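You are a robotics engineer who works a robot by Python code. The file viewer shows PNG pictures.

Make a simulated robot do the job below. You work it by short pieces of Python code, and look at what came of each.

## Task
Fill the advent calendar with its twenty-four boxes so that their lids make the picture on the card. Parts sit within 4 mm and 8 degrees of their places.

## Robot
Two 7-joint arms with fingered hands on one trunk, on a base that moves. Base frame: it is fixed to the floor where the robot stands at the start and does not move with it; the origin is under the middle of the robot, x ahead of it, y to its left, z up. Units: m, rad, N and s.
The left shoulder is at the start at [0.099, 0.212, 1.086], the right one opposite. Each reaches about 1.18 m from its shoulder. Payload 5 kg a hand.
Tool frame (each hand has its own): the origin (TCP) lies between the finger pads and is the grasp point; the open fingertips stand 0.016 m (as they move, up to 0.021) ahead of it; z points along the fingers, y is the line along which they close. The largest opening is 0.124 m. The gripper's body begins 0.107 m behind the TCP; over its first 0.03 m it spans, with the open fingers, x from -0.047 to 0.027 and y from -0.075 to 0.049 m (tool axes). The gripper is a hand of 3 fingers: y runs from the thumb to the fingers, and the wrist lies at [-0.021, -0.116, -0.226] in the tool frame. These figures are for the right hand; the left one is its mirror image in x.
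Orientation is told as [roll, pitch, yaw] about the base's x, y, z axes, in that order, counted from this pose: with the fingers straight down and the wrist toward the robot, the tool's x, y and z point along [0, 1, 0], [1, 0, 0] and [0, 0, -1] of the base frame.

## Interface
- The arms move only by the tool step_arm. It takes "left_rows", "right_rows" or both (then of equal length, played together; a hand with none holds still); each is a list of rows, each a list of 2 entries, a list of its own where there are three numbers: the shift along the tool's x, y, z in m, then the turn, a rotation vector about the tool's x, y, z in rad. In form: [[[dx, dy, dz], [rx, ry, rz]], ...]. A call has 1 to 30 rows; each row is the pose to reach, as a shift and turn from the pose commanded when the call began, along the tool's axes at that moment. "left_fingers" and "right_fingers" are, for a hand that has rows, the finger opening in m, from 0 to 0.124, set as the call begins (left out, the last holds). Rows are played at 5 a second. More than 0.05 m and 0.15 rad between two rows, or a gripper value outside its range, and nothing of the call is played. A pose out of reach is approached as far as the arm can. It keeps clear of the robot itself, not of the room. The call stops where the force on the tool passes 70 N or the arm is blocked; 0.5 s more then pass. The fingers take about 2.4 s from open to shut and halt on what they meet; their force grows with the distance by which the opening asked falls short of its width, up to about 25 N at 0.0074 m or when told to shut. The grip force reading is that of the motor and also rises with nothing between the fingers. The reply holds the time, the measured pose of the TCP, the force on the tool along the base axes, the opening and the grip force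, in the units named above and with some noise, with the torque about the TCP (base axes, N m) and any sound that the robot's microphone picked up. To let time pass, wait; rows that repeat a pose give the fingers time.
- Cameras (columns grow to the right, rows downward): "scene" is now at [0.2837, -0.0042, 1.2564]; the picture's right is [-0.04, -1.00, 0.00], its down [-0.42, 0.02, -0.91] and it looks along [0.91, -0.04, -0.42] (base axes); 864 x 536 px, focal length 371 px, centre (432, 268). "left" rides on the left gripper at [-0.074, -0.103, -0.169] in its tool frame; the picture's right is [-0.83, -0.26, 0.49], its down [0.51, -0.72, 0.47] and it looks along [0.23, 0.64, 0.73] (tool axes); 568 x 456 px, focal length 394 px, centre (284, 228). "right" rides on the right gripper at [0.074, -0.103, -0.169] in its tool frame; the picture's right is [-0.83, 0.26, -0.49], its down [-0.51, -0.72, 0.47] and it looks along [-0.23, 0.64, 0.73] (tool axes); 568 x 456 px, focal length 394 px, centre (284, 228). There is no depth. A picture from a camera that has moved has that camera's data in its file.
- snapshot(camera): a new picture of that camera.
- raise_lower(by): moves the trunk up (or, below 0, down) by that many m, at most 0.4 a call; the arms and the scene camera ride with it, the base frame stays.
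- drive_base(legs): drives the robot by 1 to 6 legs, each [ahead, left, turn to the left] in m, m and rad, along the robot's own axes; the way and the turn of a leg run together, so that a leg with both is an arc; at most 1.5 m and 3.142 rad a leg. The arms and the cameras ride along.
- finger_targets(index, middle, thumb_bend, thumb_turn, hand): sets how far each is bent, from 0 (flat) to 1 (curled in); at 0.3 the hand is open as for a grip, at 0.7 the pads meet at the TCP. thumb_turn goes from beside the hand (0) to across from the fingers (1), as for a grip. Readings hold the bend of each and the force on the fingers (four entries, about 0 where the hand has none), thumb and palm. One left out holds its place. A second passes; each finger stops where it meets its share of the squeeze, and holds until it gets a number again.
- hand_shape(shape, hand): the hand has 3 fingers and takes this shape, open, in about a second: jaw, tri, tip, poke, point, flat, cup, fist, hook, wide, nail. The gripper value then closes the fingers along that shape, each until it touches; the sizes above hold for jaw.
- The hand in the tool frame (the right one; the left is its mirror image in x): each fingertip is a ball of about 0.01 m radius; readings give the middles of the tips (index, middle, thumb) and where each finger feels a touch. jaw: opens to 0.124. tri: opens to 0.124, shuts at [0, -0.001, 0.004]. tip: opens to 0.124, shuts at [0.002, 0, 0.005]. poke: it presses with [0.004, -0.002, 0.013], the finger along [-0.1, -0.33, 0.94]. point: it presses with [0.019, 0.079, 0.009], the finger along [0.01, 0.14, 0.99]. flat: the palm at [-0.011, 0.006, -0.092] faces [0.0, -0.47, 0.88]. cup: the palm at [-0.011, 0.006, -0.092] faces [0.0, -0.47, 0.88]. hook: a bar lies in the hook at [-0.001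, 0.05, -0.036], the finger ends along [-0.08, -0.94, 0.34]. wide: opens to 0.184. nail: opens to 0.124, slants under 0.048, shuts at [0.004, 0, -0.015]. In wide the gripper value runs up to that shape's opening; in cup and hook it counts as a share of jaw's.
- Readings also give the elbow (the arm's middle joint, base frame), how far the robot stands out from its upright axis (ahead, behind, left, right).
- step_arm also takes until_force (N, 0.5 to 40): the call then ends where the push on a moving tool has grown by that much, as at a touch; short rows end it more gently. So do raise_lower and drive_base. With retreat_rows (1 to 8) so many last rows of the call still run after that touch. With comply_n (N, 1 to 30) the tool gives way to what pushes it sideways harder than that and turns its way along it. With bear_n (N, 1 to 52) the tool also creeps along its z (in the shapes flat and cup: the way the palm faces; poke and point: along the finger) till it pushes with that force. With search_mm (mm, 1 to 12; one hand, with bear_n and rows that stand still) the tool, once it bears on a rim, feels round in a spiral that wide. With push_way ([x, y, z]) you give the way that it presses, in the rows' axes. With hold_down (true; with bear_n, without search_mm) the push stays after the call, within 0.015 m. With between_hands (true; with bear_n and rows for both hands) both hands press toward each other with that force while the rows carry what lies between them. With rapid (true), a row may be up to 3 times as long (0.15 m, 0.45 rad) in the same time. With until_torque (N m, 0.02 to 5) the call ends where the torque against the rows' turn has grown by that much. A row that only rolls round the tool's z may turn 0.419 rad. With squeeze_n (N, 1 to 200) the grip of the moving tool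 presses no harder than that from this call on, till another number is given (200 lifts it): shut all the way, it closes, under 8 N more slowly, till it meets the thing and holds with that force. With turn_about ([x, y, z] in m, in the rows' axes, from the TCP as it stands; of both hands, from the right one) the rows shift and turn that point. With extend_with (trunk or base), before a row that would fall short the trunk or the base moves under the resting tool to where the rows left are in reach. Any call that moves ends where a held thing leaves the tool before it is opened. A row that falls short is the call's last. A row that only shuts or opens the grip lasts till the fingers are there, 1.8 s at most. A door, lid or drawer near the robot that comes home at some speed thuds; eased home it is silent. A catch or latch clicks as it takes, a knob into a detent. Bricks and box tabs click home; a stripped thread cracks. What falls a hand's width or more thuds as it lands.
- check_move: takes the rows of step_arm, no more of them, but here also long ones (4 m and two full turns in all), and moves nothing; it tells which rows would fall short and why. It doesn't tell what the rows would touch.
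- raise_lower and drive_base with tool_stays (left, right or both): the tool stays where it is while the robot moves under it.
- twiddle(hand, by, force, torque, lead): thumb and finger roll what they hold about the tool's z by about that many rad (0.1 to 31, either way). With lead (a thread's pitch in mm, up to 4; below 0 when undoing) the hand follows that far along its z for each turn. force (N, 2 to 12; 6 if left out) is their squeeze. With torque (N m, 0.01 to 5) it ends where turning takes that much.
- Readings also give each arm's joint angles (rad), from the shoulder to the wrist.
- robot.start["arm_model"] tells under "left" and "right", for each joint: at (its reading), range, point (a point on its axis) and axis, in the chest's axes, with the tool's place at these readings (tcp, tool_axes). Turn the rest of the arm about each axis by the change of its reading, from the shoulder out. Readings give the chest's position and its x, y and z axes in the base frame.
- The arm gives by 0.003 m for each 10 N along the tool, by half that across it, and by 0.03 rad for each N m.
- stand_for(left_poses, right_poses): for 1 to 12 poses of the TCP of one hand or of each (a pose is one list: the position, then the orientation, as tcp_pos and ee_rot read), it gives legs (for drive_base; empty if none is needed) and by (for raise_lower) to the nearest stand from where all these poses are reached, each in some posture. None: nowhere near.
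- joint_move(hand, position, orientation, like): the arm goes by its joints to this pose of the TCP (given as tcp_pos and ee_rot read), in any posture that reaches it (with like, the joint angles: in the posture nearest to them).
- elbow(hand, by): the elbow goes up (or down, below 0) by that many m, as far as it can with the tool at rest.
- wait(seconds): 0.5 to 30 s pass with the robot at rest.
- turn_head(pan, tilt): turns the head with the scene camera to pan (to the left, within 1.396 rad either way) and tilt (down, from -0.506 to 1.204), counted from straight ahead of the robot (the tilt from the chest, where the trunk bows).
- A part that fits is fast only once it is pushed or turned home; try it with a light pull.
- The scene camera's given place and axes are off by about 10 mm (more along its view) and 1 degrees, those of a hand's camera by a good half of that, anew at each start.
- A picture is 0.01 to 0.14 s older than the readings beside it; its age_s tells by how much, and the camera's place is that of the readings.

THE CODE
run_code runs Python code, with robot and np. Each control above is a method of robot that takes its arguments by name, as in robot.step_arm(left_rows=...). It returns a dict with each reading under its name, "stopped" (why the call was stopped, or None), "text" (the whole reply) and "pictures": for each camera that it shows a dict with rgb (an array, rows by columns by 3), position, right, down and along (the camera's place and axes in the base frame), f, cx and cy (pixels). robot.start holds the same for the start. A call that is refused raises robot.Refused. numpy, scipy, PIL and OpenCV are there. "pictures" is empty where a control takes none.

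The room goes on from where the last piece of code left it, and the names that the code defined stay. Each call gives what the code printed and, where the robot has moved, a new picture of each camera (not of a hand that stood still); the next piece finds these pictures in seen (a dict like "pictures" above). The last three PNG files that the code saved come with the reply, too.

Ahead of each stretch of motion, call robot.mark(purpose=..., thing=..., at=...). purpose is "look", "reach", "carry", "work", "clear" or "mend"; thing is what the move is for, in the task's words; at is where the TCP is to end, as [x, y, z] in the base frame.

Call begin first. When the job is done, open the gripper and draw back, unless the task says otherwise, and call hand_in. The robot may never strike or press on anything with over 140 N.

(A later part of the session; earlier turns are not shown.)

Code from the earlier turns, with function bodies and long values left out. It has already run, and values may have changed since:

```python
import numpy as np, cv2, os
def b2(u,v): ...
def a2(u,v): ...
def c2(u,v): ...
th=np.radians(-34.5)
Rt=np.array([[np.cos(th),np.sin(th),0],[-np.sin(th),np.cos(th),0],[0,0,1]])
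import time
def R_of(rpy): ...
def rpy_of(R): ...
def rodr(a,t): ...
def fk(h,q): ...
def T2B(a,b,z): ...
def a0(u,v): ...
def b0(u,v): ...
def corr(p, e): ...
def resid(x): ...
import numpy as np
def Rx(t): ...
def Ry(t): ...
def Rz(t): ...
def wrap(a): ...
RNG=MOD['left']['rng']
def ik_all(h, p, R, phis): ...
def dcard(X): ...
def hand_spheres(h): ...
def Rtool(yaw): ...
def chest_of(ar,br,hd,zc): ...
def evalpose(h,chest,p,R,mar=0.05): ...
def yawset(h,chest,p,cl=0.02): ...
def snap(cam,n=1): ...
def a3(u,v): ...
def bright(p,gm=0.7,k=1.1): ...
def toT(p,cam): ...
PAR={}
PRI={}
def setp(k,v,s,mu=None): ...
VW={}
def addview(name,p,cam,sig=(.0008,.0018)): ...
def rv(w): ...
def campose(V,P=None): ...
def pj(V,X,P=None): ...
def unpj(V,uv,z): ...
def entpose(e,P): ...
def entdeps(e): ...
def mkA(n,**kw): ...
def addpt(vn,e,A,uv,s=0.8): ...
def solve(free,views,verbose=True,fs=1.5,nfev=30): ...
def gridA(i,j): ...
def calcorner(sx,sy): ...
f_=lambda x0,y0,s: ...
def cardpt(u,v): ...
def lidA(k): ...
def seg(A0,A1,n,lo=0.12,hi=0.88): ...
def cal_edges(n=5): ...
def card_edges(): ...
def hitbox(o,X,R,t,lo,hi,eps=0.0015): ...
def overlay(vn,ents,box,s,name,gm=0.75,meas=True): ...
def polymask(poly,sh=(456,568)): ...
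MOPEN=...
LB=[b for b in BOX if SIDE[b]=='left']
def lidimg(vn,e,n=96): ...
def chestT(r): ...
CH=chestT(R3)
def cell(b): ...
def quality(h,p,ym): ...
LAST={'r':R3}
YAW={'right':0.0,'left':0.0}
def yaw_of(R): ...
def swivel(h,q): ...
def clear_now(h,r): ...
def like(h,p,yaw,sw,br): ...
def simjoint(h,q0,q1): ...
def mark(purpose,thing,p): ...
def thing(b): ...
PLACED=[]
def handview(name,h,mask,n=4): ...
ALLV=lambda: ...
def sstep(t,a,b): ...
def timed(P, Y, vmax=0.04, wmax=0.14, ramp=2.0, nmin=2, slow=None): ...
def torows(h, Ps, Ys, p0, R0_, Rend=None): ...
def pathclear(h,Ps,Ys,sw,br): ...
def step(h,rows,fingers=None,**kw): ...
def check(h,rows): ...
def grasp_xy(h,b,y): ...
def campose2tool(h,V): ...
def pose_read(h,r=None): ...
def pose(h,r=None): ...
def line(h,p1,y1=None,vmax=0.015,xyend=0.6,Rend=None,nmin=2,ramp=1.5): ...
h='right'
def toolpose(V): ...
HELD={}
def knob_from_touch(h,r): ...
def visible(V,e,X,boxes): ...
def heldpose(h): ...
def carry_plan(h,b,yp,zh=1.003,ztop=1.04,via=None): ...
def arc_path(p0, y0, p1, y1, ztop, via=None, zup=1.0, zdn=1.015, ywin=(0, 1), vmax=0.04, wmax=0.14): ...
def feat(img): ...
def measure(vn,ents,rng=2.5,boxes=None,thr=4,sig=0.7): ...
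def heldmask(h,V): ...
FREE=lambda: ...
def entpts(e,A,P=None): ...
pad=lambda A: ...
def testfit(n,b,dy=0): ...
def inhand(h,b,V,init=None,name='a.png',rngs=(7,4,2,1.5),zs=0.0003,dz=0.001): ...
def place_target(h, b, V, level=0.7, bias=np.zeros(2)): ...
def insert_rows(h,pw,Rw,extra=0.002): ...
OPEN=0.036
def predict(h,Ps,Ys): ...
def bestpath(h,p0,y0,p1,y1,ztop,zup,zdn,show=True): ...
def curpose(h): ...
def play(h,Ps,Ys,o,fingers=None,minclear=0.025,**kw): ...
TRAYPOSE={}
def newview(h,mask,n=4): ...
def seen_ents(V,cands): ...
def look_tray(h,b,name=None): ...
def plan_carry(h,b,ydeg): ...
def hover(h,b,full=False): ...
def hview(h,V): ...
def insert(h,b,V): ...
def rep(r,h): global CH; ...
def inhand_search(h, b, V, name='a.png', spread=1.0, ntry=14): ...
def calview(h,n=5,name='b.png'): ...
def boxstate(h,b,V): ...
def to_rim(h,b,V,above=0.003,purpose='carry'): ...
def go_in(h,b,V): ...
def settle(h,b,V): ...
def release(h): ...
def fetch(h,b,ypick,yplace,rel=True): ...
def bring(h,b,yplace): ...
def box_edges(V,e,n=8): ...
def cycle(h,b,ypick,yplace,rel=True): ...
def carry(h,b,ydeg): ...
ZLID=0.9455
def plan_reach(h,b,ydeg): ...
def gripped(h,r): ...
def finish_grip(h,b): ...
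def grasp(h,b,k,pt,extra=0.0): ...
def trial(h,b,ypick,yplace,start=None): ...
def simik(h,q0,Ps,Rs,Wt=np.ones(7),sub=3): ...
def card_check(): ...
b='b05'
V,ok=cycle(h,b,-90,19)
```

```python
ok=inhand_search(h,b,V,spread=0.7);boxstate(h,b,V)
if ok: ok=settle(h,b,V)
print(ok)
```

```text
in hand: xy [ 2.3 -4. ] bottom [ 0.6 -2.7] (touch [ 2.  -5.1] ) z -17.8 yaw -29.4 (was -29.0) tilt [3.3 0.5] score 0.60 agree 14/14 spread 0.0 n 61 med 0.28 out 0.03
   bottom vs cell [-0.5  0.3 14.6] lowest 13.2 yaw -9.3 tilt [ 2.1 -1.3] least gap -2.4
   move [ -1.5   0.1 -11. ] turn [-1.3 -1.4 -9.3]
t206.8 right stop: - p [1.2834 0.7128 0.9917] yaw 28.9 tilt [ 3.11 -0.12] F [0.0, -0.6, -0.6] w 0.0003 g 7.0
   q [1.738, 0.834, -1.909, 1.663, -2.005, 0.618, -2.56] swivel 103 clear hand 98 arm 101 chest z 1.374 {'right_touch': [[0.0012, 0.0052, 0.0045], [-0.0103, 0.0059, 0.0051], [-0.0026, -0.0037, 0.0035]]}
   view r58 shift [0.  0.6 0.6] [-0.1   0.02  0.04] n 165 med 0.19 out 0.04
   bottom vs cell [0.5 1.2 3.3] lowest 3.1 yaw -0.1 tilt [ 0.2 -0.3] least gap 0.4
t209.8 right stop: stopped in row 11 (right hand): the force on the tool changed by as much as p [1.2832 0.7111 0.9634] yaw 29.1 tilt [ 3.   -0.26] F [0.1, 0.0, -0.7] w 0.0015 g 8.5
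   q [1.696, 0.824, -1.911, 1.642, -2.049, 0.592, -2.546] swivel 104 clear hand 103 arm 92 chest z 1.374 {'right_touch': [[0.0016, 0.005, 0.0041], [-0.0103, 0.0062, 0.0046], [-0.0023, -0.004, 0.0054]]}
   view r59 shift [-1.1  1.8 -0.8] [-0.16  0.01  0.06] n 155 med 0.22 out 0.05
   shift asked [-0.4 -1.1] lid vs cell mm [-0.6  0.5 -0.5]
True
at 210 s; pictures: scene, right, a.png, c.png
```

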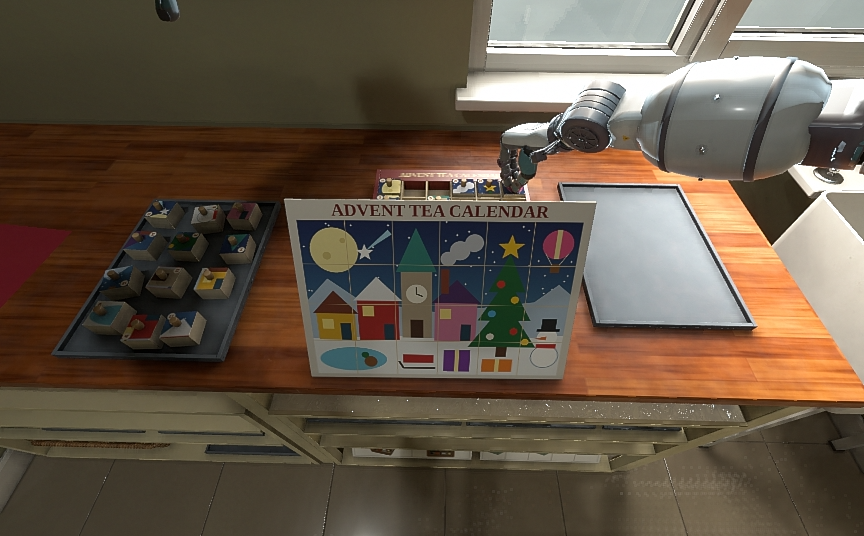

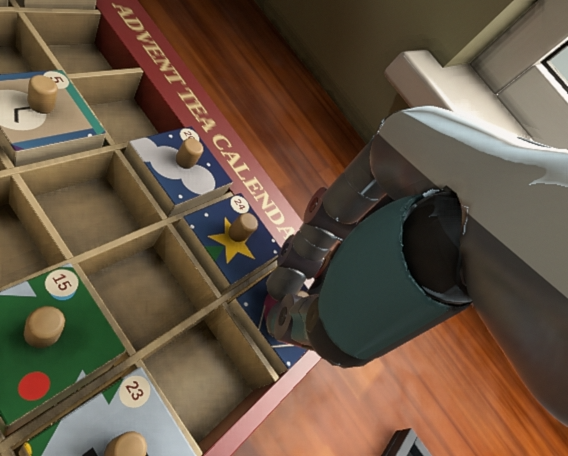

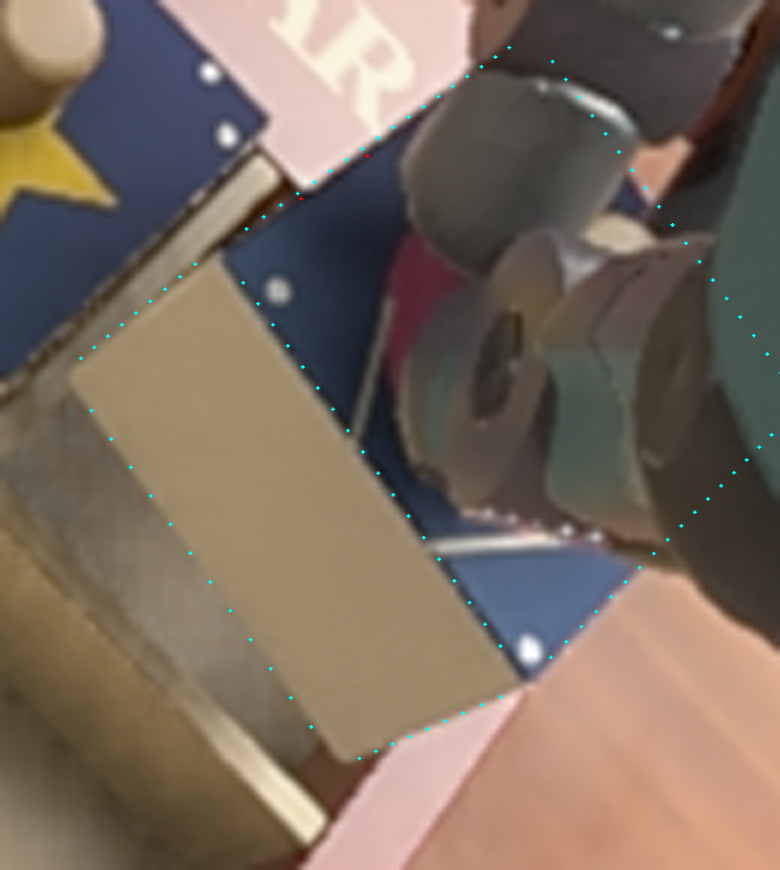

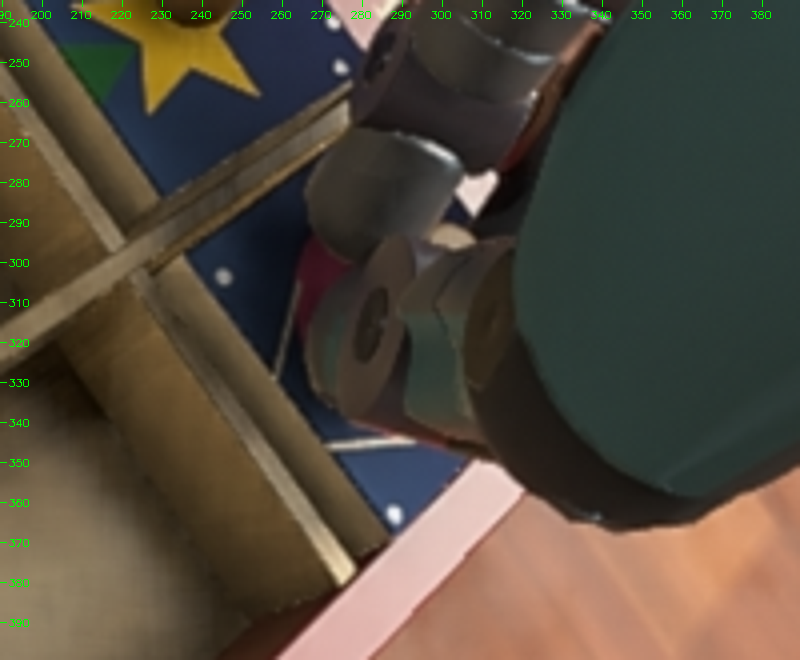

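```python
def release(h,zs=(0.0003,0.0006,0.002,0.004)):
    b=HELD[h]['b'];p0,R0_=pose(h);mark('clear',thing(b),p0+[0,0,zs[-1]])
    r=step(h,[[(R0_.T@np.array([0,0,z])).round(5).tolist(),[0,0,0]] for z in zs],OPEN)
    e='b_'+b[1:];PLACED.append(e);TRAYPOSE[b]=PAR[b].copy();setp(e,[*cell(b),PAR['cal'][2],ZLID,0,0],[.003,.003,.05,.002,1e-4,1e-4]);HELD[h]['b']=None
    return r
release(h,(0.0003,0.0006,0.002,0.005,0.016,0.032))
p0,R0_,y0=curpose(h);p1=np.array([1.13,0.36,1.17]);y1=np.radians(0)
t=np.linspace(0,1,300);u=sstep(t,0.05,1)
xy=((1-u)**2)[:,None]*p0[:2]+(2*u*(1-u))[:,None]*np.array([1.27,0.48])+(u**2)[:,None]*p1[:2]
Ps,Ys=timed(np.c_[xy,p0[2]+(p1[2]-p0[2])*(1-(1-t)**2)],y0+(y1-y0)*u);o,Q,jm=predict(h,Ps,Ys);print(len(Ps),o[:,:2].min(0),jm.round(2))
mark('clear',thing(b),p1);r=play(h,Ps,Ys,o,0.124)
```

```text
t212.7 right stop: - p [1.2802 0.7128 0.9969] yaw 29.2 tilt [ 3.   -0.22] F [0.0, -0.6, -0.7] w 0.0374 g 0.0
   q [1.737, 0.841, -1.897, 1.67, -2.004, 0.628, -2.573] swivel 103 clear hand 94 arm 102 chest z 1.373 {}
14 [0.1032 0.1159] [0.92 1.05 0.67 1.35 0.98 1.   0.27]
   check: every row is in reach
t215.9 right stop: - p [1.1323 0.3603 1.1671] yaw 0.2 tilt [ 0.15 -0.31] F [0.6, 0.5, -0.4] w 0.1238 g 0.0
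   q [2.009, 1.511, -1.801, 1.892, -1.817, 1.009, -2.688] swivel 84 clear hand 255 arm 345 chest z 1.372 {}
at 216 s; pictures: scene, right
```

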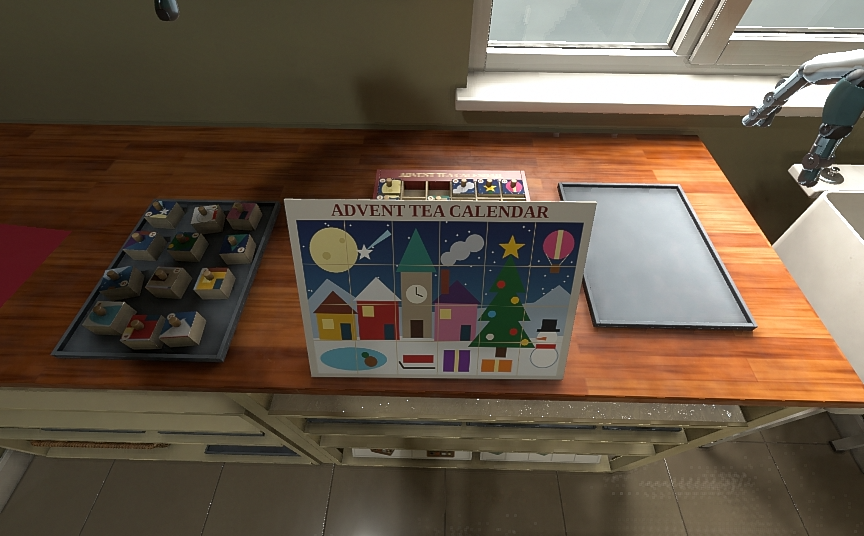

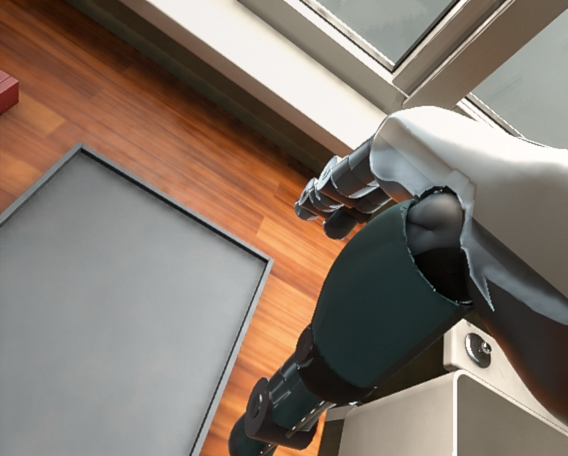

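```python
t0=time.time()
for n in ('r20','r24','r28','r31','r33','r35','r37','r39'):
    VW[n]['bottom']=True
    for rng in (3,1.5): measure(n,LB,rng=rng,sig=1.2);solve(LB,[n,'s3','l3'],verbose=False,nfev=3)
FREE=lambda:[k for k in PAR if k not in('held','v_H') and not k.startswith('b_')]
SD=solve(FREE(),ALLV(),nfev=4);print(time.time()-t0)
for k in ['cam_right','cam_left','cal','cals','bz','bs']+LB: print(k,PAR[k],SD[k])
overlay('r33',LB,(230,0,480,130),5,'a.png',gm=0.55)
h='left';p=np.array([1.20,1.36,1.15]);y=np.radians(-100)
for br in (1,0):
    q=like(h,p,y,108,br);print(br,q);simjoint(h,np.array(LAST['r']['left_joint angles']),q)
st=(p,y,like(h,p,y,108,1))
for b_,y1_,y2_ in [('b23',-105,-106),('b35',-197,-123),('b14',-193,-105),('b13',-200,-112),('b22',-195,-106),('b15',-265,-105),('b02',-281,-110),('b20',-108,-114),('b30',-117,-120),('b11',-100,-110),('b21',-60,-157),('b01',-62,-153)]: st=trial(h,b_,y1_,y2_,st)
```

```text
016 0.0005 0.0004 0.0005 0.0005 0.0005]
cam_left [ 0.0019 -0.0034  0.0077 -0.0019  0.0008 -0.004   0.0001  0.0001] [0.0023 0.0024 0.0022 0.0034 0.0032 0.0023 0.001  0.001 ]
cal [ 1.2046  0.8499 -0.0076  0.9391] [0.0001 0.0001 0.0007 0.0023]
cals [ 0.0559  0.0019 -0.0015  0.0093  0.0394  0.0098  0.0002] [0.     0.     0.     0.     0.0001 0.     0.0001]
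bz [0.9434] [0.0023]
bs [0.0243 0.0359 0.0064 0.0163 0.0243 0.0353 0.0058 0.0169] [0.     0.0001 0.     0.0001 0.0001 0.0003 0.0001 0.0002]
b01 [1.2167 1.4768 1.4629] [0.0005 0.0009 0.0102]
b35 [ 1.2026  1.3771 -1.3964] [0.0005 0.0007 0.01  ]
b23 [ 1.2132  1.3024 -0.0758] [0.0004 0.0006 0.0084]
b13 [ 1.1291  1.4789 -1.6413] [0.0005 0.0009 0.0109]
b14 [ 1.1275  1.392  -1.6263] [0.0005 0.0007 0.0109]
b02 [ 1.1205  1.288  -3.0933] [0.0004 0.0006 0.0079]
b15 [ 1.0383  1.4824 -2.8768] [0.0006 0.0009 0.0125]
b22 [ 1.0399  1.3939 -1.6863] [0.0005 0.0007 0.0131]
b20 [ 1.0373  1.3059 -0.0122] [0.0004 0.0006 0.0091]
b30 [ 0.963   1.4667 -0.0445] [0.0006 0.0009 0.0144]
b21 [0.9355 1.3897 1.5771] [0.0006 0.0008 0.0139]
b11 [0.9414 1.328  0.0739] [0.0005 0.0006 0.0125]
1 [ 2.1238  0.9693 -2.2225  1.1927 -0.5919  1.4342  1.3917]
   [1.1806 1.1808 1.3558] tilt 0 clear 273 281 wrist [1.0643 1.2019 1.5816]
   [1.2959 1.1581 1.3862] tilt 20 clear 326 277 wrist [1.1097 1.1809 1.5588]
   [1.3821 1.143  1.4261] tilt 39 clear 333 276 wrist [1.1509 1.1739 1.529 ]
   [1.4315 1.1221 1.4556] tilt 54 clear 320 276 wrist [1.1873 1.1836 1.4954]
   [1.4452 1.097  1.4502] tilt 63 clear 299 282 wrist [1.2176 1.2111 1.4612]
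   [1.4283 1.0876 1.3959] tilt 62 clear 267 295 wrist [1.2399 1.2559 1.4299]
   [1.3831 1.1223 1.3027] tilt 49 clear 261 319 wrist [1.2524 1.3162 1.404 ]
   [1.3073 1.2171 1.2056] tilt 27 clear 278 353 wrist [1.2532 1.3891 1.3858]
   [1.1999 1.3601 1.1501] tilt 0 clear 270 395 wrist [1.2407 1.4706 1.3761]
0 [ 2.1238  0.9693 -2.2225  1.1927  2.5497 -1.4342 -1.7499]
   [1.1806 1.1808 1.3558] tilt 0 clear 273 281 wrist [1.0643 1.2019 1.5816]
   [1.1787 1.162  1.3141] tilt 13 clear 244 277 wrist [1.1098 1.1809 1.5588]
   [1.175  1.1601 1.2758] tilt 22 clear 222 276 wrist [1.1512 1.174  1.5292]
   [1.1721 1.1712 1.2417] tilt 27 clear 194 277 wrist [1.1877 1.1837 1.4958]
   [1.1709 1.1924 1.2121] tilt 27 clear 176 282 wrist [1.218  1.2111 1.4619]
   [1.1724 1.2217 1.1872] tilt 24 clear 173 296 wrist [1.2404 1.2558 1.4305]
   [1.1775 1.2586 1.168 ] tilt 18 clear 188 319 wrist [1.2529 1.3161 1.4046]
   [1.1868 1.304  1.1552] tilt 10 clear 221 353 wrist [1.2535 1.389  1.386 ]
   [1.2    1.3601 1.1501] tilt 0 clear 271 395 wrist [1.2408 1.4707 1.3761]
b23 pick -105
   plan: rows 8 bow 0.00 ywin (0, 1) | clear hand 256 arm 296 | swivel 109..117 end 117 | margins [0.86 1.25 0.34 0.83 2.27 0.59 1.62] err 0.0
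      q [ 1.83  0.85 -2.21  1.13 -0.56  1.24  1.21] max step 0.06
   place -106
   plan: rows 19 bow 0.00 ywin (0, 1) | clear hand 82 arm 104 | swivel 114..123 end 123 | margins [0.98 0.72 0.35 0.84 2.28 0.73 1.17] err 0.0
      q [ 1.86  0.32 -2.18  1.41 -0.58  0.73  1.79] max step 0.06
b35 pick -197
   plan: rows 19 bow 0.00 ywin (0, 1) | clear hand 83 arm 109 | swivel 117..123 end 123 | margins [1.05 0.72 0.29 0.74 1.68 0.23 1.2 ] err 0.0
      q [ 1.84  0.67 -2.28  1.04 -1.18  1.72 -0.06] max step 0.14
   place -122
   plan: rows 24 bow 0.00 ywin (0, 1) | clear hand 60 arm 93 | swivel 118..123 end 123 | margins [1.01 0.53 0.29 0.75 1.68 0.21 1.26] err 0.0
      q [ 1.83  0.13 -2.12  1.36 -0.59  0.83  1.7 ] max step 0.13
b14 pick -193
   plan: rows 22 bow 0.00 ywin (0, 1) | clear hand 61 arm 98 | swivel 117..123 end 120 | margins [0.97 0.53 0.25 1.01 1.67 0.28 1.29] err 0.0
      q [ 1.92  0.83 -2.31  1.31 -1.19  1.67  0.1 ] max step 0.11
   place -105
   plan: rows 23 bow 0.00 ywin (0, 1) | clear hand 121 arm 114 | swivel 117..124 end 123 | margins [0.95 0.57 0.25 0.85 1.67 0.25 1.2 ] err 0.0
      q [ 1.81  0.17 -2.15  1.15 -0.52  0.82  1.76] max step 0.12
b13 pick -200
   plan: rows 23 bow 0.00 ywin (0, 1) | clear hand 136 arm 120 | swivel 118..123 end 121 | margins [0.97 0.57 0.21 0.86 1.57 0.26 1.23] err 0.0
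      q [ 1.92  0.88 -2.35  1.22 -1.3   1.67 -0.14] max step 0.12
   place -111
   plan: rows 24 bow 0.00 ywin (0, 1) | clear hand 133 arm 114 | swivel 117..122 end 121 | margins [0.94 0.64 0.21 0.86 1.56 0.22 1.33] err 0.0
      q [ 1.8   0.24 -2.13  1.16 -0.53  0.93  1.63] max step 0.12
b22 pick -195
   plan: rows 20 bow 0.00 ywin (0, 1) | clear hand 96 arm 119 | swivel 115..121 end 117 | margins [0.89 0.64 0.19 0.87 1.59 0.31 1.36] err 0.0
      q [ 2.01  0.99 -2.38  1.6  -1.27  1.63  0.2 ] max step 0.11
   place -103
   plan: rows 20 bow 0.00 ywin (0, 1) | clear hand 69 arm 101 | swivel 113..123 end 123 | margins [0.85 0.81 0.19 1.17 1.59 0.28 1.19] err 0.0
      q [ 1.89  0.41 -2.21  1.47 -0.58  0.72  1.77] max step 0.13
b15 pick -265
   plan: rows 24 bow 0.00 ywin (0, 1) | clear hand 79 arm 106 | swivel 112..123 end 114 | margins [ 0.68  0.82 -0.02  1.16  0.8   0.32  1.23] err 0.0
      q [ 2.22  1.2  -2.58  1.9  -2.06  1.45 -0.7 ] max step 0.15
   place -105
   plan: rows 27 bow 0.00 ywin (0, 1) | clear hand 84 arm 110 | swivel 110..124 end 123 | margins [ 0.64  0.47 -0.02  0.76  0.8   0.29  1.17] err 0.0
      q [ 1.79  0.07 -2.13  1.06 -0.52  0.83  1.79] max step 0.16
b02 pick -281
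   plan: rows 26 bow 0.00 ywin (0, 1) | clear hand 43 arm 48 | swivel 119..125 end 125 | margins [0.8  0.47 0.07 0.77 0.89 0.31 1.2 ] err 0.0
      q [ 2.11  0.8  -2.5   1.92 -1.97  1.38 -0.59] max step 0.13
   place -109
   plan: rows 27 bow 0.00 ywin (0, 1) | clear hand 45 arm 50 | swivel 120..125 end 121 | margins [0.76 0.64 0.07 0.66 0.9  0.26 1.42] err 0.0
      q [ 1.76  0.24 -2.13  0.96 -0.49  1.05  1.53] max step 0.12
b20 pick -108
   plan: rows 18 bow 0.00 ywin (0, 1) | clear hand 104 arm 120 | swivel 110..121 end 113 | margins [0.82 0.65 0.16 0.67 2.1  0.88 1.43] err 0.0
      q [ 2.07  1.18 -2.4   1.68 -0.75  1.08  1.31] max step 0.10
   place -112
   plan: rows 16 bow 0.00 ywin (0, 1) | clear hand 78 arm 120 | swivel 108..120 end 120 | margins [0.78 0.96 0.16 1.15 2.1  0.85 1.43] err 0.0
      q [ 1.88  0.56 -2.21  1.45 -0.58  0.92  1.52] max step 0.07
b30 pick -117
   plan: rows 18 bow 0.00 ywin (0, 1) | clear hand 87 arm 124 | swivel 102..120 end 107 | margins [0.74 0.96 0.11 1.15 1.97 0.56 1.46] err 0.0
      q [ 2.15  1.39 -2.46  1.56 -0.87  1.39  1.01] max step 0.07
   place -119
   plan: rows 20 bow 0.05 ywin (0, 1) | clear hand 59 arm 95 | swivel 100..120 end 120 | margins [0.7  1.   0.11 1.27 1.96 0.51 1.47] err 0.0
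      q [ 1.91  0.6  -2.23  1.59 -0.63  0.91  1.49] max step 0.06
b11 pick -100
   plan: rows 15 bow 0.10 ywin (0.3, 1) | clear hand 60 arm 99 | swivel 99..120 end 104 | margins [0.67 1.   0.04 1.3  1.9  0.88 1.44] err 0.0
      q [ 2.24  1.46 -2.52  1.91 -0.95  1.06  1.5 ] max step 0.11
   place -109
   plan: rows 19 bow 0.05 ywin (0, 1) | clear hand 67 arm 124 | swivel 97..120 end 120 | margins [0.63 0.82 0.05 0.95 1.89 0.83 1.38] err 0.0
      q [ 1.83  0.42 -2.16  1.25 -0.54  0.95  1.56] max step 0.11
b21 pick -60
   plan: rows 19 bow 0.00 ywin (0.3, 1) | clear hand 74 arm 129 | swivel 79..120 end 82 | margins [ 0.42  0.69 -0.08  0.95  1.54  0.93  0.8 ] err 0.0
      q [ 2.52  1.86 -2.59  1.98 -1.33  1.01  2.14] max step 0.17
   place -155
   plan: rows 20 bow 0.05 ywin (0, 1) | clear hand 62 arm 119 | swivel 78..124 end 124 | margins [ 0.39  0.69 -0.09  0.9   1.54  0.61  0.8 ] err 0.0
      q [ 1.84  0.29 -2.19  1.2  -0.62  1.36  1.  ] max step 0.19
b01 pick -62
   plan: rows 19 bow 0.00 ywin (0, 1) | clear hand 139 arm 124 | swivel 117..124 end 120 | margins [0.94 0.7  0.18 0.76 2.24 0.63 1.44] err 0.0
      q [ 1.9   1.04 -2.36  1.06 -0.39  0.96  1.52] max step 0.08
   place -151
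   plan: rows 21 bow 0.00 ywin (0, 1) | clear hand 214 arm 91 | swivel 116..125 end 125 | margins [0.91 0.47 0.18 0.27 2.31 0.36 1.41] err 0.0
      q [ 1.69  0.07 -2.18  0.57 -0.56  1.63  0.85] max step 0.10
at 216 s; pictures: a.png
```

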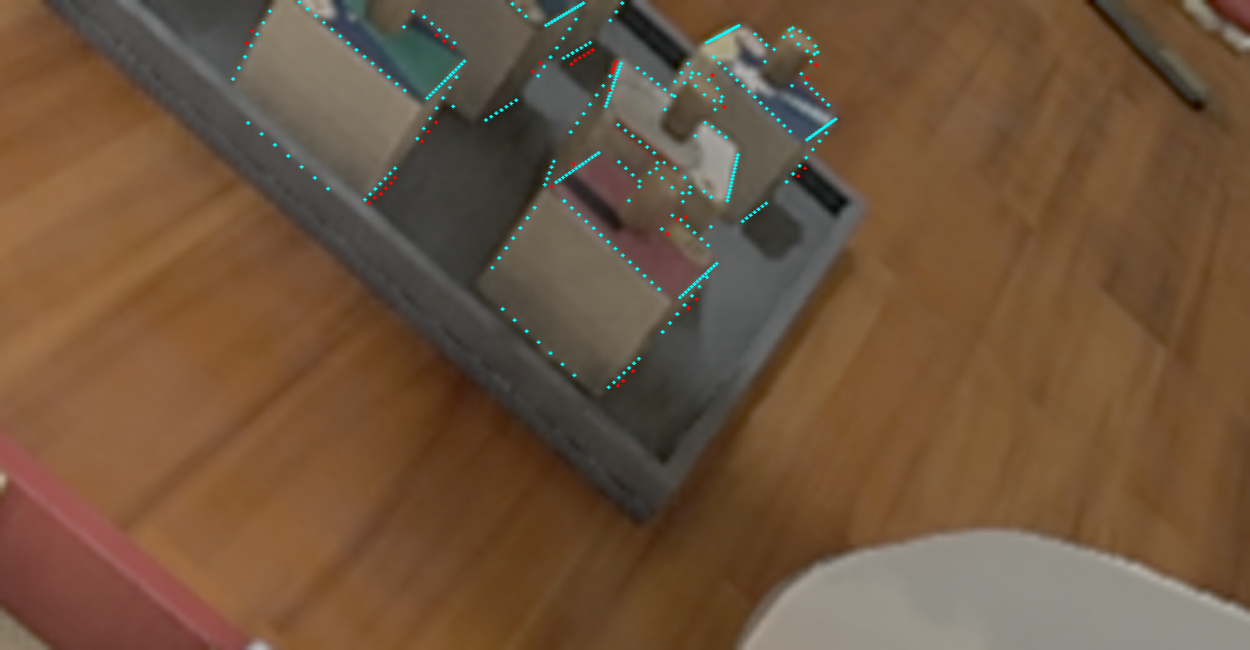

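```python
PRI['bz']=(np.array([0.942]),np.array([0.0003]))
for n in ('r20','r24','r28','r31','r33','r35','r37','r39'): VW[n]['meas']=[(e,A,uv,nn,s*(2 if e in LB else 1)) for e,A,uv,nn,s in VW[n]['meas']]
SD=solve(FREE(),ALLV(),nfev=4)
for k in ['cam_right','cam_left','cal','cals','bz','b23','b01','b30']: print(k,PAR[k],SD[k])
ZLID=PAR['bz'][0]+0.0049
for e in PLACED: PAR[e][3]=ZLID
q0=np.array(LAST['r']['left_joint angles']);Cp,CR=CH;res=[]
def swing(q1):
    X=np.array([CR@fk(h,q0*(1-t)+q1*t)[0]+Cp for t in np.linspace(0,1,15)]);d=X[-1]-X[0];t=np.clip((X-X[0])@d/(d@d),0,1)
    return np.linalg.norm(X-X[0]-t[:,None]*d,axis=1).max(),X[:,0].max(),X[:,2].min()
for a_ in (1.1,1.15,1.2):
  for b_ in (1.30,1.36):
    for z_ in (1.12,1.2):
      for ym in (40,55,70,90):
        for sw in (100,108):
            q=like(h,[a_,b_,z_],np.radians(-ym),sw,1);jm=np.minimum(q-RNG[:,0],RNG[:,1]-q).min()
            if jm>0.15: res.append((*swing(q),a_,b_,z_,ym,sw,*q[4:]))
res.sort();print(np.array(res[:10]).round(2));print(np.array([x for x in res if x[6]>=70][:4]).round(2))
```

```text
it 3 n 17458 median|r| px 0.24 out>1px 0.05
cam_right [ 0.001   0.     -0.0132 -0.0075 -0.0094  0.0025 -0.0005  0.0012] [0.0002 0.0002 0.0003 0.0005 0.0004 0.0005 0.0005 0.0005]
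cam_left [ 0.0024 -0.0029  0.0087 -0.0021  0.0009 -0.0038  0.0001  0.0001] [0.0021 0.0023 0.0016 0.0034 0.0032 0.0024 0.001  0.001 ]
cal [ 1.2046  0.85   -0.0076  0.9378] [0.0001 0.0001 0.0007 0.0004]
cals [ 0.056   0.0019 -0.0015  0.0093  0.0394  0.0098  0.0002] [0.     0.     0.     0.     0.0001 0.     0.0001]
bz [0.942] [0.0003]
b23 [ 1.2133  1.3025 -0.0766] [0.0005 0.0007 0.0125]
b01 [1.2167 1.4774 1.4695] [0.0006 0.001  0.0173]
b30 [ 0.9627  1.4671 -0.0438] [0.0006 0.0009 0.0195]
[[  0.24   1.36   1.12   1.1    1.3    1.12  70.   100.    -0.88   0.94   2.09]
 [  0.25   1.37   1.12   1.1    1.3    1.12  90.   100.    -0.78   1.17   1.75]
 [  0.25   1.37   1.12   1.15   1.3    1.12  55.   100.    -1.01   0.82   2.39]
 [  0.25   1.38   1.12   1.15   1.3    1.12  70.   100.    -0.86   0.98   2.06]
 [  0.25   1.38   1.12   1.15   1.36   1.12  55.   100.    -0.92   0.88   2.24]
 [  0.25   1.38   1.12   1.1    1.36   1.12  90.   100.    -0.75   1.25   1.65]
 [  0.25   1.39   1.12   1.15   1.36   1.12  70.   100.    -0.8    1.05   1.94]
 [  0.26   1.35   1.12   1.15   1.3    1.12  40.   100.    -1.25   0.72   2.81]
 [  0.26   1.4    1.12   1.2    1.3    1.12  55.   108.    -0.82   0.77   2.26]
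 [  0.26   1.39   1.12   1.2    1.3    1.12  55.   100.    -0.98   0.86   2.35]]
[[  0.24   1.36   1.12   1.1    1.3    1.12  70.   100.    -0.88   0.94   2.09]
 [  0.25   1.37   1.12   1.1    1.3    1.12  90.   100.    -0.78   1.17   1.75]
 [  0.25   1.38   1.12   1.15   1.3    1.12  70.   100.    -0.86   0.98   2.06]
 [  0.25   1.38   1.12   1.1    1.36   1.12  90.   100.    -0.75   1.25   1.65]]
at 216 s; pictures: none, as the robot has not moved
```

```python
p=np.array([1.20,1.36,1.15]);y=np.radians(-100);st=(p,y,like(h,p,y,106,0))
for b_,y1_,y2_ in [('b23',-105,-106),('b35',-187,-113),('b14',-166,-78),('b13',-162,-74),('b22',-184,-95),('b20',-100,-106),('b30',-117,-120),('b11',-98,-108),('b01',-20,-111),('b15',70,-130),('b02',66,-115),('b21',-10,-107)]: st=trial(h,b_,y1_,y2_,st)
```

```text
b23 pick -105
   plan: rows 8 bow 0.00 ywin (0, 1) | clear hand 256 arm 296 | swivel 107..115 end 115 | margins [0.89 1.26 0.39 0.83 0.31 0.58 1.08] err 0.0
      q [ 1.81  0.86 -2.17  1.13  2.55 -1.25 -1.92] max step 0.05
   place -106
   plan: rows 19 bow 0.00 ywin (0, 1) | clear hand 82 arm 101 | swivel 112..121 end 121 | margins [1.   0.73 0.39 0.84 0.31 0.72 1.09] err 0.0
      q [ 1.85  0.33 -2.15  1.42  2.51 -0.74 -1.32] max step 0.06
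b35 pick -187
   plan: rows 19 bow 0.00 ywin (0, 0.7) | clear hand 83 arm 106 | swivel 116..121 end 121 | margins [ 1.07  0.74  0.34  0.68  0.34  0.21 -0.09] err 0.0
      q [ 1.8   0.68 -2.22  0.98  2.02 -1.75 -3.09] max step 0.15
   place -112
   plan: rows 24 bow 0.00 ywin (0, 1) | clear hand 39 arm 86 | swivel 115..123 end 123 | margins [ 1.03  0.56  0.34  0.69  0.34  0.18 -0.08] err 0.0
      q [ 1.84  0.16 -2.13  1.43  2.5  -0.7  -1.26] max step 0.13
b14 pick -166
   plan: rows 22 bow 0.00 ywin (0, 1) | clear hand 40 arm 92 | swivel 114..123 end 117 | margins [1.02 0.56 0.33 0.9  0.35 0.3  0.27] err 0.0
      q [ 1.86  0.87 -2.24  1.2   2.15 -1.66 -2.73] max step 0.11
   place -78
   plan: rows 23 bow 0.00 ywin (0, 1) | clear hand 87 arm 114 | swivel 113..133 end 132 | margins [0.95 0.59 0.26 0.91 0.3  0.28 0.27] err 0.0
      q [ 1.93  0.19 -2.3   1.37  2.55 -0.4  -0.86] max step 0.12
b13 pick -162
   plan: rows 23 bow 0.00 ywin (0, 1) | clear hand 87 arm 120 | swivel 113..132 end 118 | margins [0.98 0.59 0.27 0.71 0.31 0.24 0.14] err 0.0
      q [ 1.82  0.9  -2.23  1.01  2.15 -1.72 -2.86] max step 0.13
   place -73
   plan: rows 24 bow 0.00 ywin (0, 1) | clear hand 80 arm 111 | swivel 112..133 end 132 | margins [0.92 0.68 0.23 0.72 0.35 0.22 0.15] err 0.0
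      q [ 1.96  0.28 -2.34  1.46  2.5  -0.35 -0.79] max step 0.13
b22 pick -184
   plan: rows 20 bow 0.00 ywin (0, 1) | clear hand 79 arm 115 | swivel 111..132 end 113 | margins [0.96 0.68 0.23 1.16 0.36 0.29 0.19] err 0.0
      q [ 1.94  1.03 -2.27  1.56  1.92 -1.66 -2.81] max step 0.15
   place -93
   plan: rows 20 bow 0.00 ywin (0, 1) | clear hand 57 arm 91 | swivel 109..121 end 121 | margins [0.92 0.86 0.3  1.24 0.4  0.26 0.19] err 0.0
      q [ 1.89  0.45 -2.19  1.54  2.44 -0.59 -1.13] max step 0.13
b20 pick -100
   plan: rows 17 bow 0.10 ywin (0, 1) | clear hand 58 arm 96 | swivel 106..121 end 108 | margins [0.9  0.86 0.27 1.25 0.41 0.93 1.32] err 0.0
      q [ 2.    1.24 -2.3   1.72  2.33 -1.03 -1.69] max step 0.07
   place -105
   plan: rows 16 bow 0.00 ywin (0, 1) | clear hand 81 arm 113 | swivel 104..116 end 116 | margins [0.85 1.01 0.27 1.2  0.4  0.89 1.33] err 0.0
      q [ 1.84  0.61 -2.14  1.5   2.46 -0.85 -1.45] max step 0.07
b30 pick -117
   plan: rows 18 bow 0.00 ywin (0, 1) | clear hand 78 arm 117 | swivel 100..116 end 105 | margins [0.86 1.02 0.25 1.2  0.4  0.53 0.89] err 0.0
      q [ 2.03  1.41 -2.31  1.56  2.24 -1.41 -2.11] max step 0.07
   place -119
   plan: rows 20 bow 0.05 ywin (0, 1) | clear hand 59 arm 92 | swivel 98..115 end 115 | margins [0.83 1.03 0.26 1.27 0.42 0.49 0.9 ] err 0.0
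      q [ 1.85  0.63 -2.14  1.59  2.42 -0.95 -1.59] max step 0.06
b11 pick -98
   plan: rows 15 bow 0.10 ywin (0.3, 1) | clear hand 60 arm 96 | swivel 98..115 end 101 | margins [0.81 1.04 0.21 1.3  0.43 0.88 1.36] err 0.0
      q [ 2.1   1.49 -2.36  1.92  2.16 -1.06 -1.6 ] max step 0.10
   place -107
   plan: rows 19 bow 0.05 ywin (0, 1) | clear hand 68 arm 118 | swivel 95..115 end 115 | margins [0.78 0.85 0.21 0.96 0.35 0.83 1.42] err 0.0
      q [ 1.78  0.45 -2.07  1.26  2.5  -0.95 -1.5 ] max step 0.10
b01 pick -20
   plan: rows 20 bow 0.00 ywin (0.3, 1) | clear hand 142 arm 123 | swivel 112..118 end 118 | margins [ 0.73  0.85 -0.01  0.97  0.36  0.92  1.41] err 0.0
      q [ 2.11  1.15 -2.54  1.41  2.26 -0.39 -0.58] max step 0.13
   place -109
   plan: rows 21 bow 0.00 ywin (0, 1) | clear hand 157 arm 116 | swivel 113..118 end 113 | margins [ 0.69  0.75 -0.03  0.69  0.34  0.87  1.4 ] err 0.0
      q [ 1.72  0.35 -2.01  0.99  2.51 -1.11 -1.6 ] max step 0.09
b15 pick 70
   plan: rows 26 bow 0.10 ywin (0, 1) | clear hand 73 arm 122 | swivel -178..179 end -163 | margins [ 0.49  0.53 -1.11  0.7  -0.75  0.89  1.41] err 0.0
      q [ 2.29  0.15 -3.65  1.99  3.61  0.3   0.41] max step 0.17
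   place -130
   plan: rows 36 bow 0.10 ywin (0, 0.7) | clear hand 63 arm 82 | swivel -179..178 end 114 | margins [ 0.38  0.37 -1.13  0.49 -0.75  0.73  1.3 ] err 0.0
      q [ 1.67 -0.03 -1.97  0.79  2.5  -1.26 -1.7 ] max step 0.17
b02 pick 66
   plan: rows 28 bow 0.16 ywin (0, 1) | clear hand 39 arm 44 | swivel -178..177 end -171 | margins [ 0.53  0.35 -0.78  0.5  -1.62  0.75  1.31] err 0.0
      q [ 2.33 -0.02 -3.33  1.98  4.41  0.41 -0.22] max step 0.23
   place -122
   plan: rows 29 bow 0.05 ywin (0, 1) | clear hand 41 arm 46 | swivel -178..178 end 130 | margins [ 0.45  0.35 -0.79  0.52 -1.67  0.77  1.13] err 0.0
      q [ 1.78  0.14 -2.27  0.82  2.81 -1.22 -1.87] max step 0.19
b21 pick -10
   plan: rows 23 bow 0.00 ywin (0.3, 1) | clear hand 80 arm 124 | swivel 127..140 end 139 | margins [-0.09  0.54 -1.2   0.53  0.03  0.78  1.14] err 0.0
      q [ 2.98  1.05 -3.73  2.22  2.82  0.28 -0.98] max step 0.14
   place -106
   plan: rows 22 bow 0.05 ywin (0, 0.7) | clear hand 62 arm 112 | swivel 126..140 end 130 | margins [-0.13  0.83 -1.21  1.18  0.02  1.19  1.4 ] err 0.0
      q [ 1.97  0.43 -2.36  1.48  2.76 -0.74 -1.6 ] max step 0.14
at 216 s; pictures: none, as the robot has not moved
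```

```python
res=[]
for a_ in (0.92,0.96,1.0,1.04):
  for b_ in (1.31,1.38,1.46):
    for z_ in (1.08,1.14):
      for ym in (70,90,105,120,150):
        for sw in (90,96,102):
            q=like(h,[a_,b_,z_],np.radians(-ym),sw,1);jm=np.minimum(q-RNG[:,0],RNG[:,1]-q).min()
            if jm>0.15: res.append((*swing(q),a_,b_,z_,ym,sw,*q[2:]))
res.sort();print(np.array(res[:14]).round(3));print(np.array([x for x in res if x[7]>=96][:8]).round(3))
```

```text
[[  0.206   1.322   1.08    0.92    1.31    1.08  120.     90.     -1.773   2.003  -0.978   1.474   1.479]
 [  0.207   1.33    1.08    0.96    1.31    1.08  105.     90.     -1.763   1.946  -0.969   1.342   1.653]
 [  0.21    1.337   1.08    1.      1.31    1.08   90.     90.     -1.75    1.906  -0.99    1.203   1.849]
 [  0.212   1.323   1.08    0.96    1.31    1.08   90.     90.     -2.119   1.998  -1.001   1.191   1.857]
 [  0.213   1.335   1.08    0.96    1.31    1.08  120.     90.     -1.696   1.908  -0.97    1.489   1.468]
 [  0.214   1.339   1.08    1.04    1.31    1.08   70.     90.     -1.753   1.908  -1.089   1.013   2.173]
 [  0.216   1.344   1.08    1.      1.31    1.08  105.     90.     -1.696   1.849  -0.959   1.358   1.641]
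 [  0.217   1.324   1.08    1.      1.31    1.08   70.     90.     -2.157   1.999  -1.103   1.002   2.183]
 [  0.219   1.326   1.08    0.92    1.31    1.08  150.     90.     -1.659   1.986  -1.049   1.732   1.144]
 [  0.22    1.35    1.08    1.04    1.31    1.08   90.     90.     -1.692   1.808  -0.978   1.219   1.836]
 [  0.22    1.337   1.08    1.      1.31    1.08   90.     96.     -2.398   1.906  -0.912   1.131   1.793]
 [  0.221   1.342   1.08    0.96    1.38    1.08  105.     90.     -1.964   1.831  -0.944   1.431   1.519]
 [  0.222   1.346   1.08    0.96    1.38    1.08  120.     90.     -1.769   1.799  -0.964   1.574   1.337]
 [  0.223   1.345   1.08    1.      1.31    1.08  105.     96.     -2.174   1.849  -0.887   1.289   1.587]]
[[  0.22    1.337   1.08    1.      1.31    1.08   90.     96.     -2.398   1.906  -0.912   1.131   1.793]
 [  0.223   1.345   1.08    1.      1.31    1.08  105.     96.     -2.174   1.849  -0.887   1.289   1.587]
 [  0.223   1.335   1.08    0.96    1.31    1.08  120.     96.     -2.212   1.908  -0.907   1.417   1.416]
 [  0.223   1.339   1.08    1.04    1.31    1.08   70.     96.     -2.408   1.908  -1.003   0.937   2.12 ]
 [  0.224   1.352   1.08    1.04    1.31    1.08   90.     96.     -2.139   1.808  -0.897   1.15    1.781]
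 [  0.229   1.35    1.08    1.      1.31    1.08  120.     96.     -2.046   1.808  -0.896   1.439   1.401]
 [  0.23    1.347   1.08    0.96    1.38    1.08  120.     96.     -2.386   1.799  -0.901   1.506   1.287]
 [  0.23    1.359   1.08    1.04    1.31    1.08  105.     96.     -2.023   1.747  -0.874   1.311   1.571]]
at 216 s; pictures: none, as the robot has not moved
```

```python
from scipy.optimize import minimize
pE=np.array([1.195,1.345,1.12]);yE=np.radians(-98);qE=like(h,pE,yE,103,1)
def jpath(qs,n=9): return np.array([a*(1-t)+b*t for a,b in zip(qs[:-1],qs[1:]) for t in np.linspace(0,1,n)])
def jcost(qv):
    Q=jpath([q0,qv,qE]);F=[fk(h,q) for q in Q];X=np.array([f[0] for f in F]);Wp=np.array([f[2][5] for f in F])
    ang=sum(np.arccos(np.clip((np.trace(a[1].T@b[1])-1)/2,-1,1)) for a,b in zip(F[:-1],F[1:]))
    lim=np.maximum(0,0.2-np.minimum(qv-RNG[:,0],RNG[:,1]-qv)).sum()
    return np.linalg.norm(np.diff(X,axis=0),axis=1).sum()+0.5*np.linalg.norm(np.diff(Wp,axis=0),axis=1).sum()+0.15*ang+0.04*np.linalg.norm(np.diff(Q,axis=0),axis=1).sum()+3*lim
qv0=np.r_[like(h,[1.17,1.27,1.25],np.radians(-45),95,0)[:4],0.1,0,1.25]
s_=minimize(jcost,qv0,method='BFGS',options=dict(maxiter=60,eps=1e-4));qv=s_.x;print(jcost((q0+qE)/2),s_.fun,q0,qv,qE,swivel(h,qv))
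simjoint(h,q0,qv);simjoint(h,qv,qE)
```

```text
1.6980423358252865 1.352152982520388 [ 1.346  0.789 -0.518  1.923  0.983 -1.915  0.656] [ 1.758   1.2961 -1.5888  1.942   0.6717 -0.196   0.9133] [ 2.0124  1.0151 -2.0726  1.2514 -0.6885  1.3868  1.4735] 86.64711807680418
   [1.1806 1.1808 1.3558] tilt 0 clear 273 281 wrist [1.0643 1.2019 1.5816]
   [1.2183 1.1712 1.3596] tilt 8 clear 280 289 wrist [1.0705 1.1935 1.5661]
   [1.25   1.1656 1.3613] tilt 16 clear 287 294 wrist [1.0765 1.1926 1.5461]
   [1.2748 1.1634 1.3603] tilt 23 clear 284 293 wrist [1.0815 1.1993 1.5225]
   [1.2918 1.1641 1.3557] tilt 29 clear 264 287 wrist [1.0847 1.2132 1.496 ]
   [1.3002 1.1674 1.347 ] tilt 35 clear 241 277 wrist [1.0853 1.2335 1.4673]
   [1.2994 1.173  1.3342] tilt 39 clear 217 265 wrist [1.0825 1.2592 1.4368]
   [1.289  1.1805 1.3176] tilt 43 clear 195 254 wrist [1.0755 1.2892 1.4047]
   [1.2687 1.1893 1.2978] tilt 46 clear 178 250 wrist [1.0638 1.3219 1.3713]
   [1.2687 1.1893 1.2978] tilt 46 clear 178 250 wrist [1.0638 1.3219 1.3713]
   [1.2877 1.1829 1.308 ] tilt 51 clear 182 259 wrist [1.0909 1.3359 1.3611]
   [1.295  1.175  1.3048] tilt 54 clear 187 272 wrist [1.1163 1.3506 1.352 ]
   [1.2927 1.1702 1.287 ] tilt 53 clear 198 288 wrist [1.1401 1.3661 1.3444]
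   [1.2829 1.1739 1.2561] tilt 48 clear 216 306 wrist [1.1621 1.3826 1.3388]
   [1.2672 1.1913 1.2164] tilt 40 clear 244 324 wrist [1.1823 1.4    1.3357]
   [1.2468 1.2258 1.1749] tilt 29 clear 229 342 wrist [1.2007 1.4183 1.3356]
   [1.2225 1.2781 1.14  ] tilt 15 clear 231 359 wrist [1.2173 1.4373 1.3389]
   [1.1949 1.3451 1.1201] tilt 0 clear 253 375 wrist [1.2319 1.457  1.3461]
at 216 s; pictures: none, as the robot has not moved
```

```python
b='b23';pv,Rv,_,_=fk(h,qv);pv=CR@pv+Cp;Rv=CR@Rv
mark('reach',thing(b),pE)
r=robot.joint_move(hand='left',position=(Rt.T@pv).tolist(),orientation=rpy_of(Rt.T@Rv).tolist(),like=qv.tolist());rep(r,h)
qn=np.array(r['left_joint angles'])
if np.abs(qn-qv).max()<0.6:
    r=robot.joint_move(hand='left',position=(Rt.T@pE).tolist(),orientation=[0,0,float(yE+th)],like=qE.tolist());YAW[h]=yE;rep(r,h)
```

```text
t219.2 left stop: - p [1.2681 1.1881 1.2988] yaw -28.4 tilt [ 36.48 -19.37] F [-0.6, 0.8, -0.4] w 0.124 g 0.1
   q [1.693, 1.295, -1.513, 1.943, 0.728, -0.204, 0.841] swivel 85 clear hand 178 arm 250 chest z 1.372 {}
t222.4 left stop: - p [1.1954 1.3447 1.1185] yaw -97.8 tilt [-0.18  0.04] F [-0.2, 0.2, 0.1] w 0.124 g 0.1
   q [1.998, 1.019, -2.047, 1.253, -0.703, 1.393, 1.487] swivel 102 clear hand 253 arm 374 chest z 1.372 {}
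at 222 s; pictures: scene, left
```

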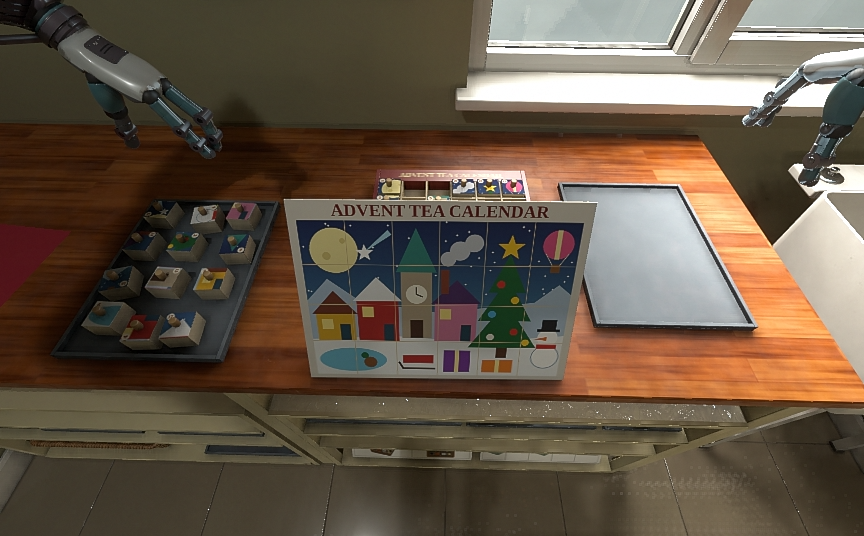

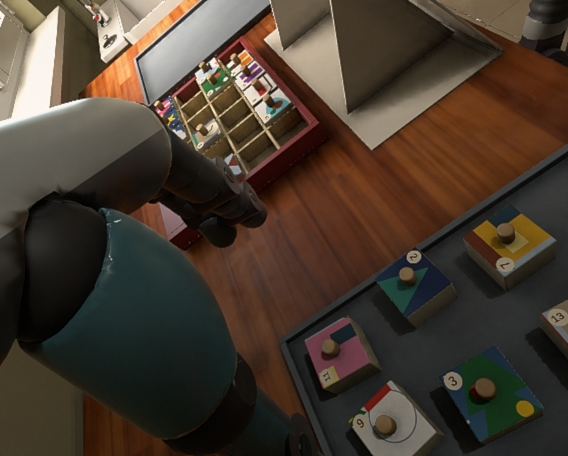

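```python
dil=lambda m,k=7: cv2.dilate(m.astype(np.uint8),np.ones((k,k),np.uint8))>0
V=newview(h,dil(MOPEN,15),8);n=V['name']
for rng in (6,4,2,1.5):
    measure(n,LB+['cal'],rng=rng);SD=solve(['cam_left','v_'+n,'v_l3','v_l1','v_l0']+LB,[n,'l3','l1','l0','s3','r24','r28','r31','r33','r35'],nfev=4,verbose=False)
SD=solve(FREE(),ALLV(),nfev=3)
for k in ['cam_left','v_'+n,'cal','bs','b23','b35','b02','b14','b20']: print(k,PAR[k],SD[k])
overlay(n,LB,(290,190,568,456),4,'a.png',gm=0.6);overlay(n,['cal'],(140,20,340,200),5,'b.png');
```

```text
it 2 n 18094 median|r| px 0.25 out>1px 0.05
cam_left [ 0.0043 -0.0029  0.0094 -0.0014 -0.0008 -0.0042 -0.0004 -0.0001] [0.0009 0.001  0.001  0.0016 0.0017 0.0015 0.0009 0.0009]
v_l60 [-0.0003 -0.0001 -0.0002 -0.0004  0.0001 -0.0003] [0.0006 0.0006 0.0006 0.0013 0.0013 0.0012]
cal [ 1.2047  0.85   -0.0078  0.9376] [0.0001 0.0001 0.0007 0.0003]
bs [0.0243 0.0357 0.0064 0.0163 0.0243 0.0353 0.0058 0.0168] [0.     0.0001 0.     0.0001 0.0001 0.0003 0.0001 0.0002]
b23 [ 1.2129  1.3022 -0.0742] [0.0004 0.0005 0.0073]
b35 [ 1.2029  1.3769 -1.385 ] [0.0004 0.0005 0.0062]
b02 [ 1.1214  1.2872 -3.0841] [0.0004 0.0005 0.0059]
b14 [ 1.1278  1.3914 -1.6333] [0.0005 0.0005 0.0053]
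b20 [1.0374 1.3055 0.0091] [0.0004 0.0005 0.0066]
at 222 s; pictures: a.png, b.png
```

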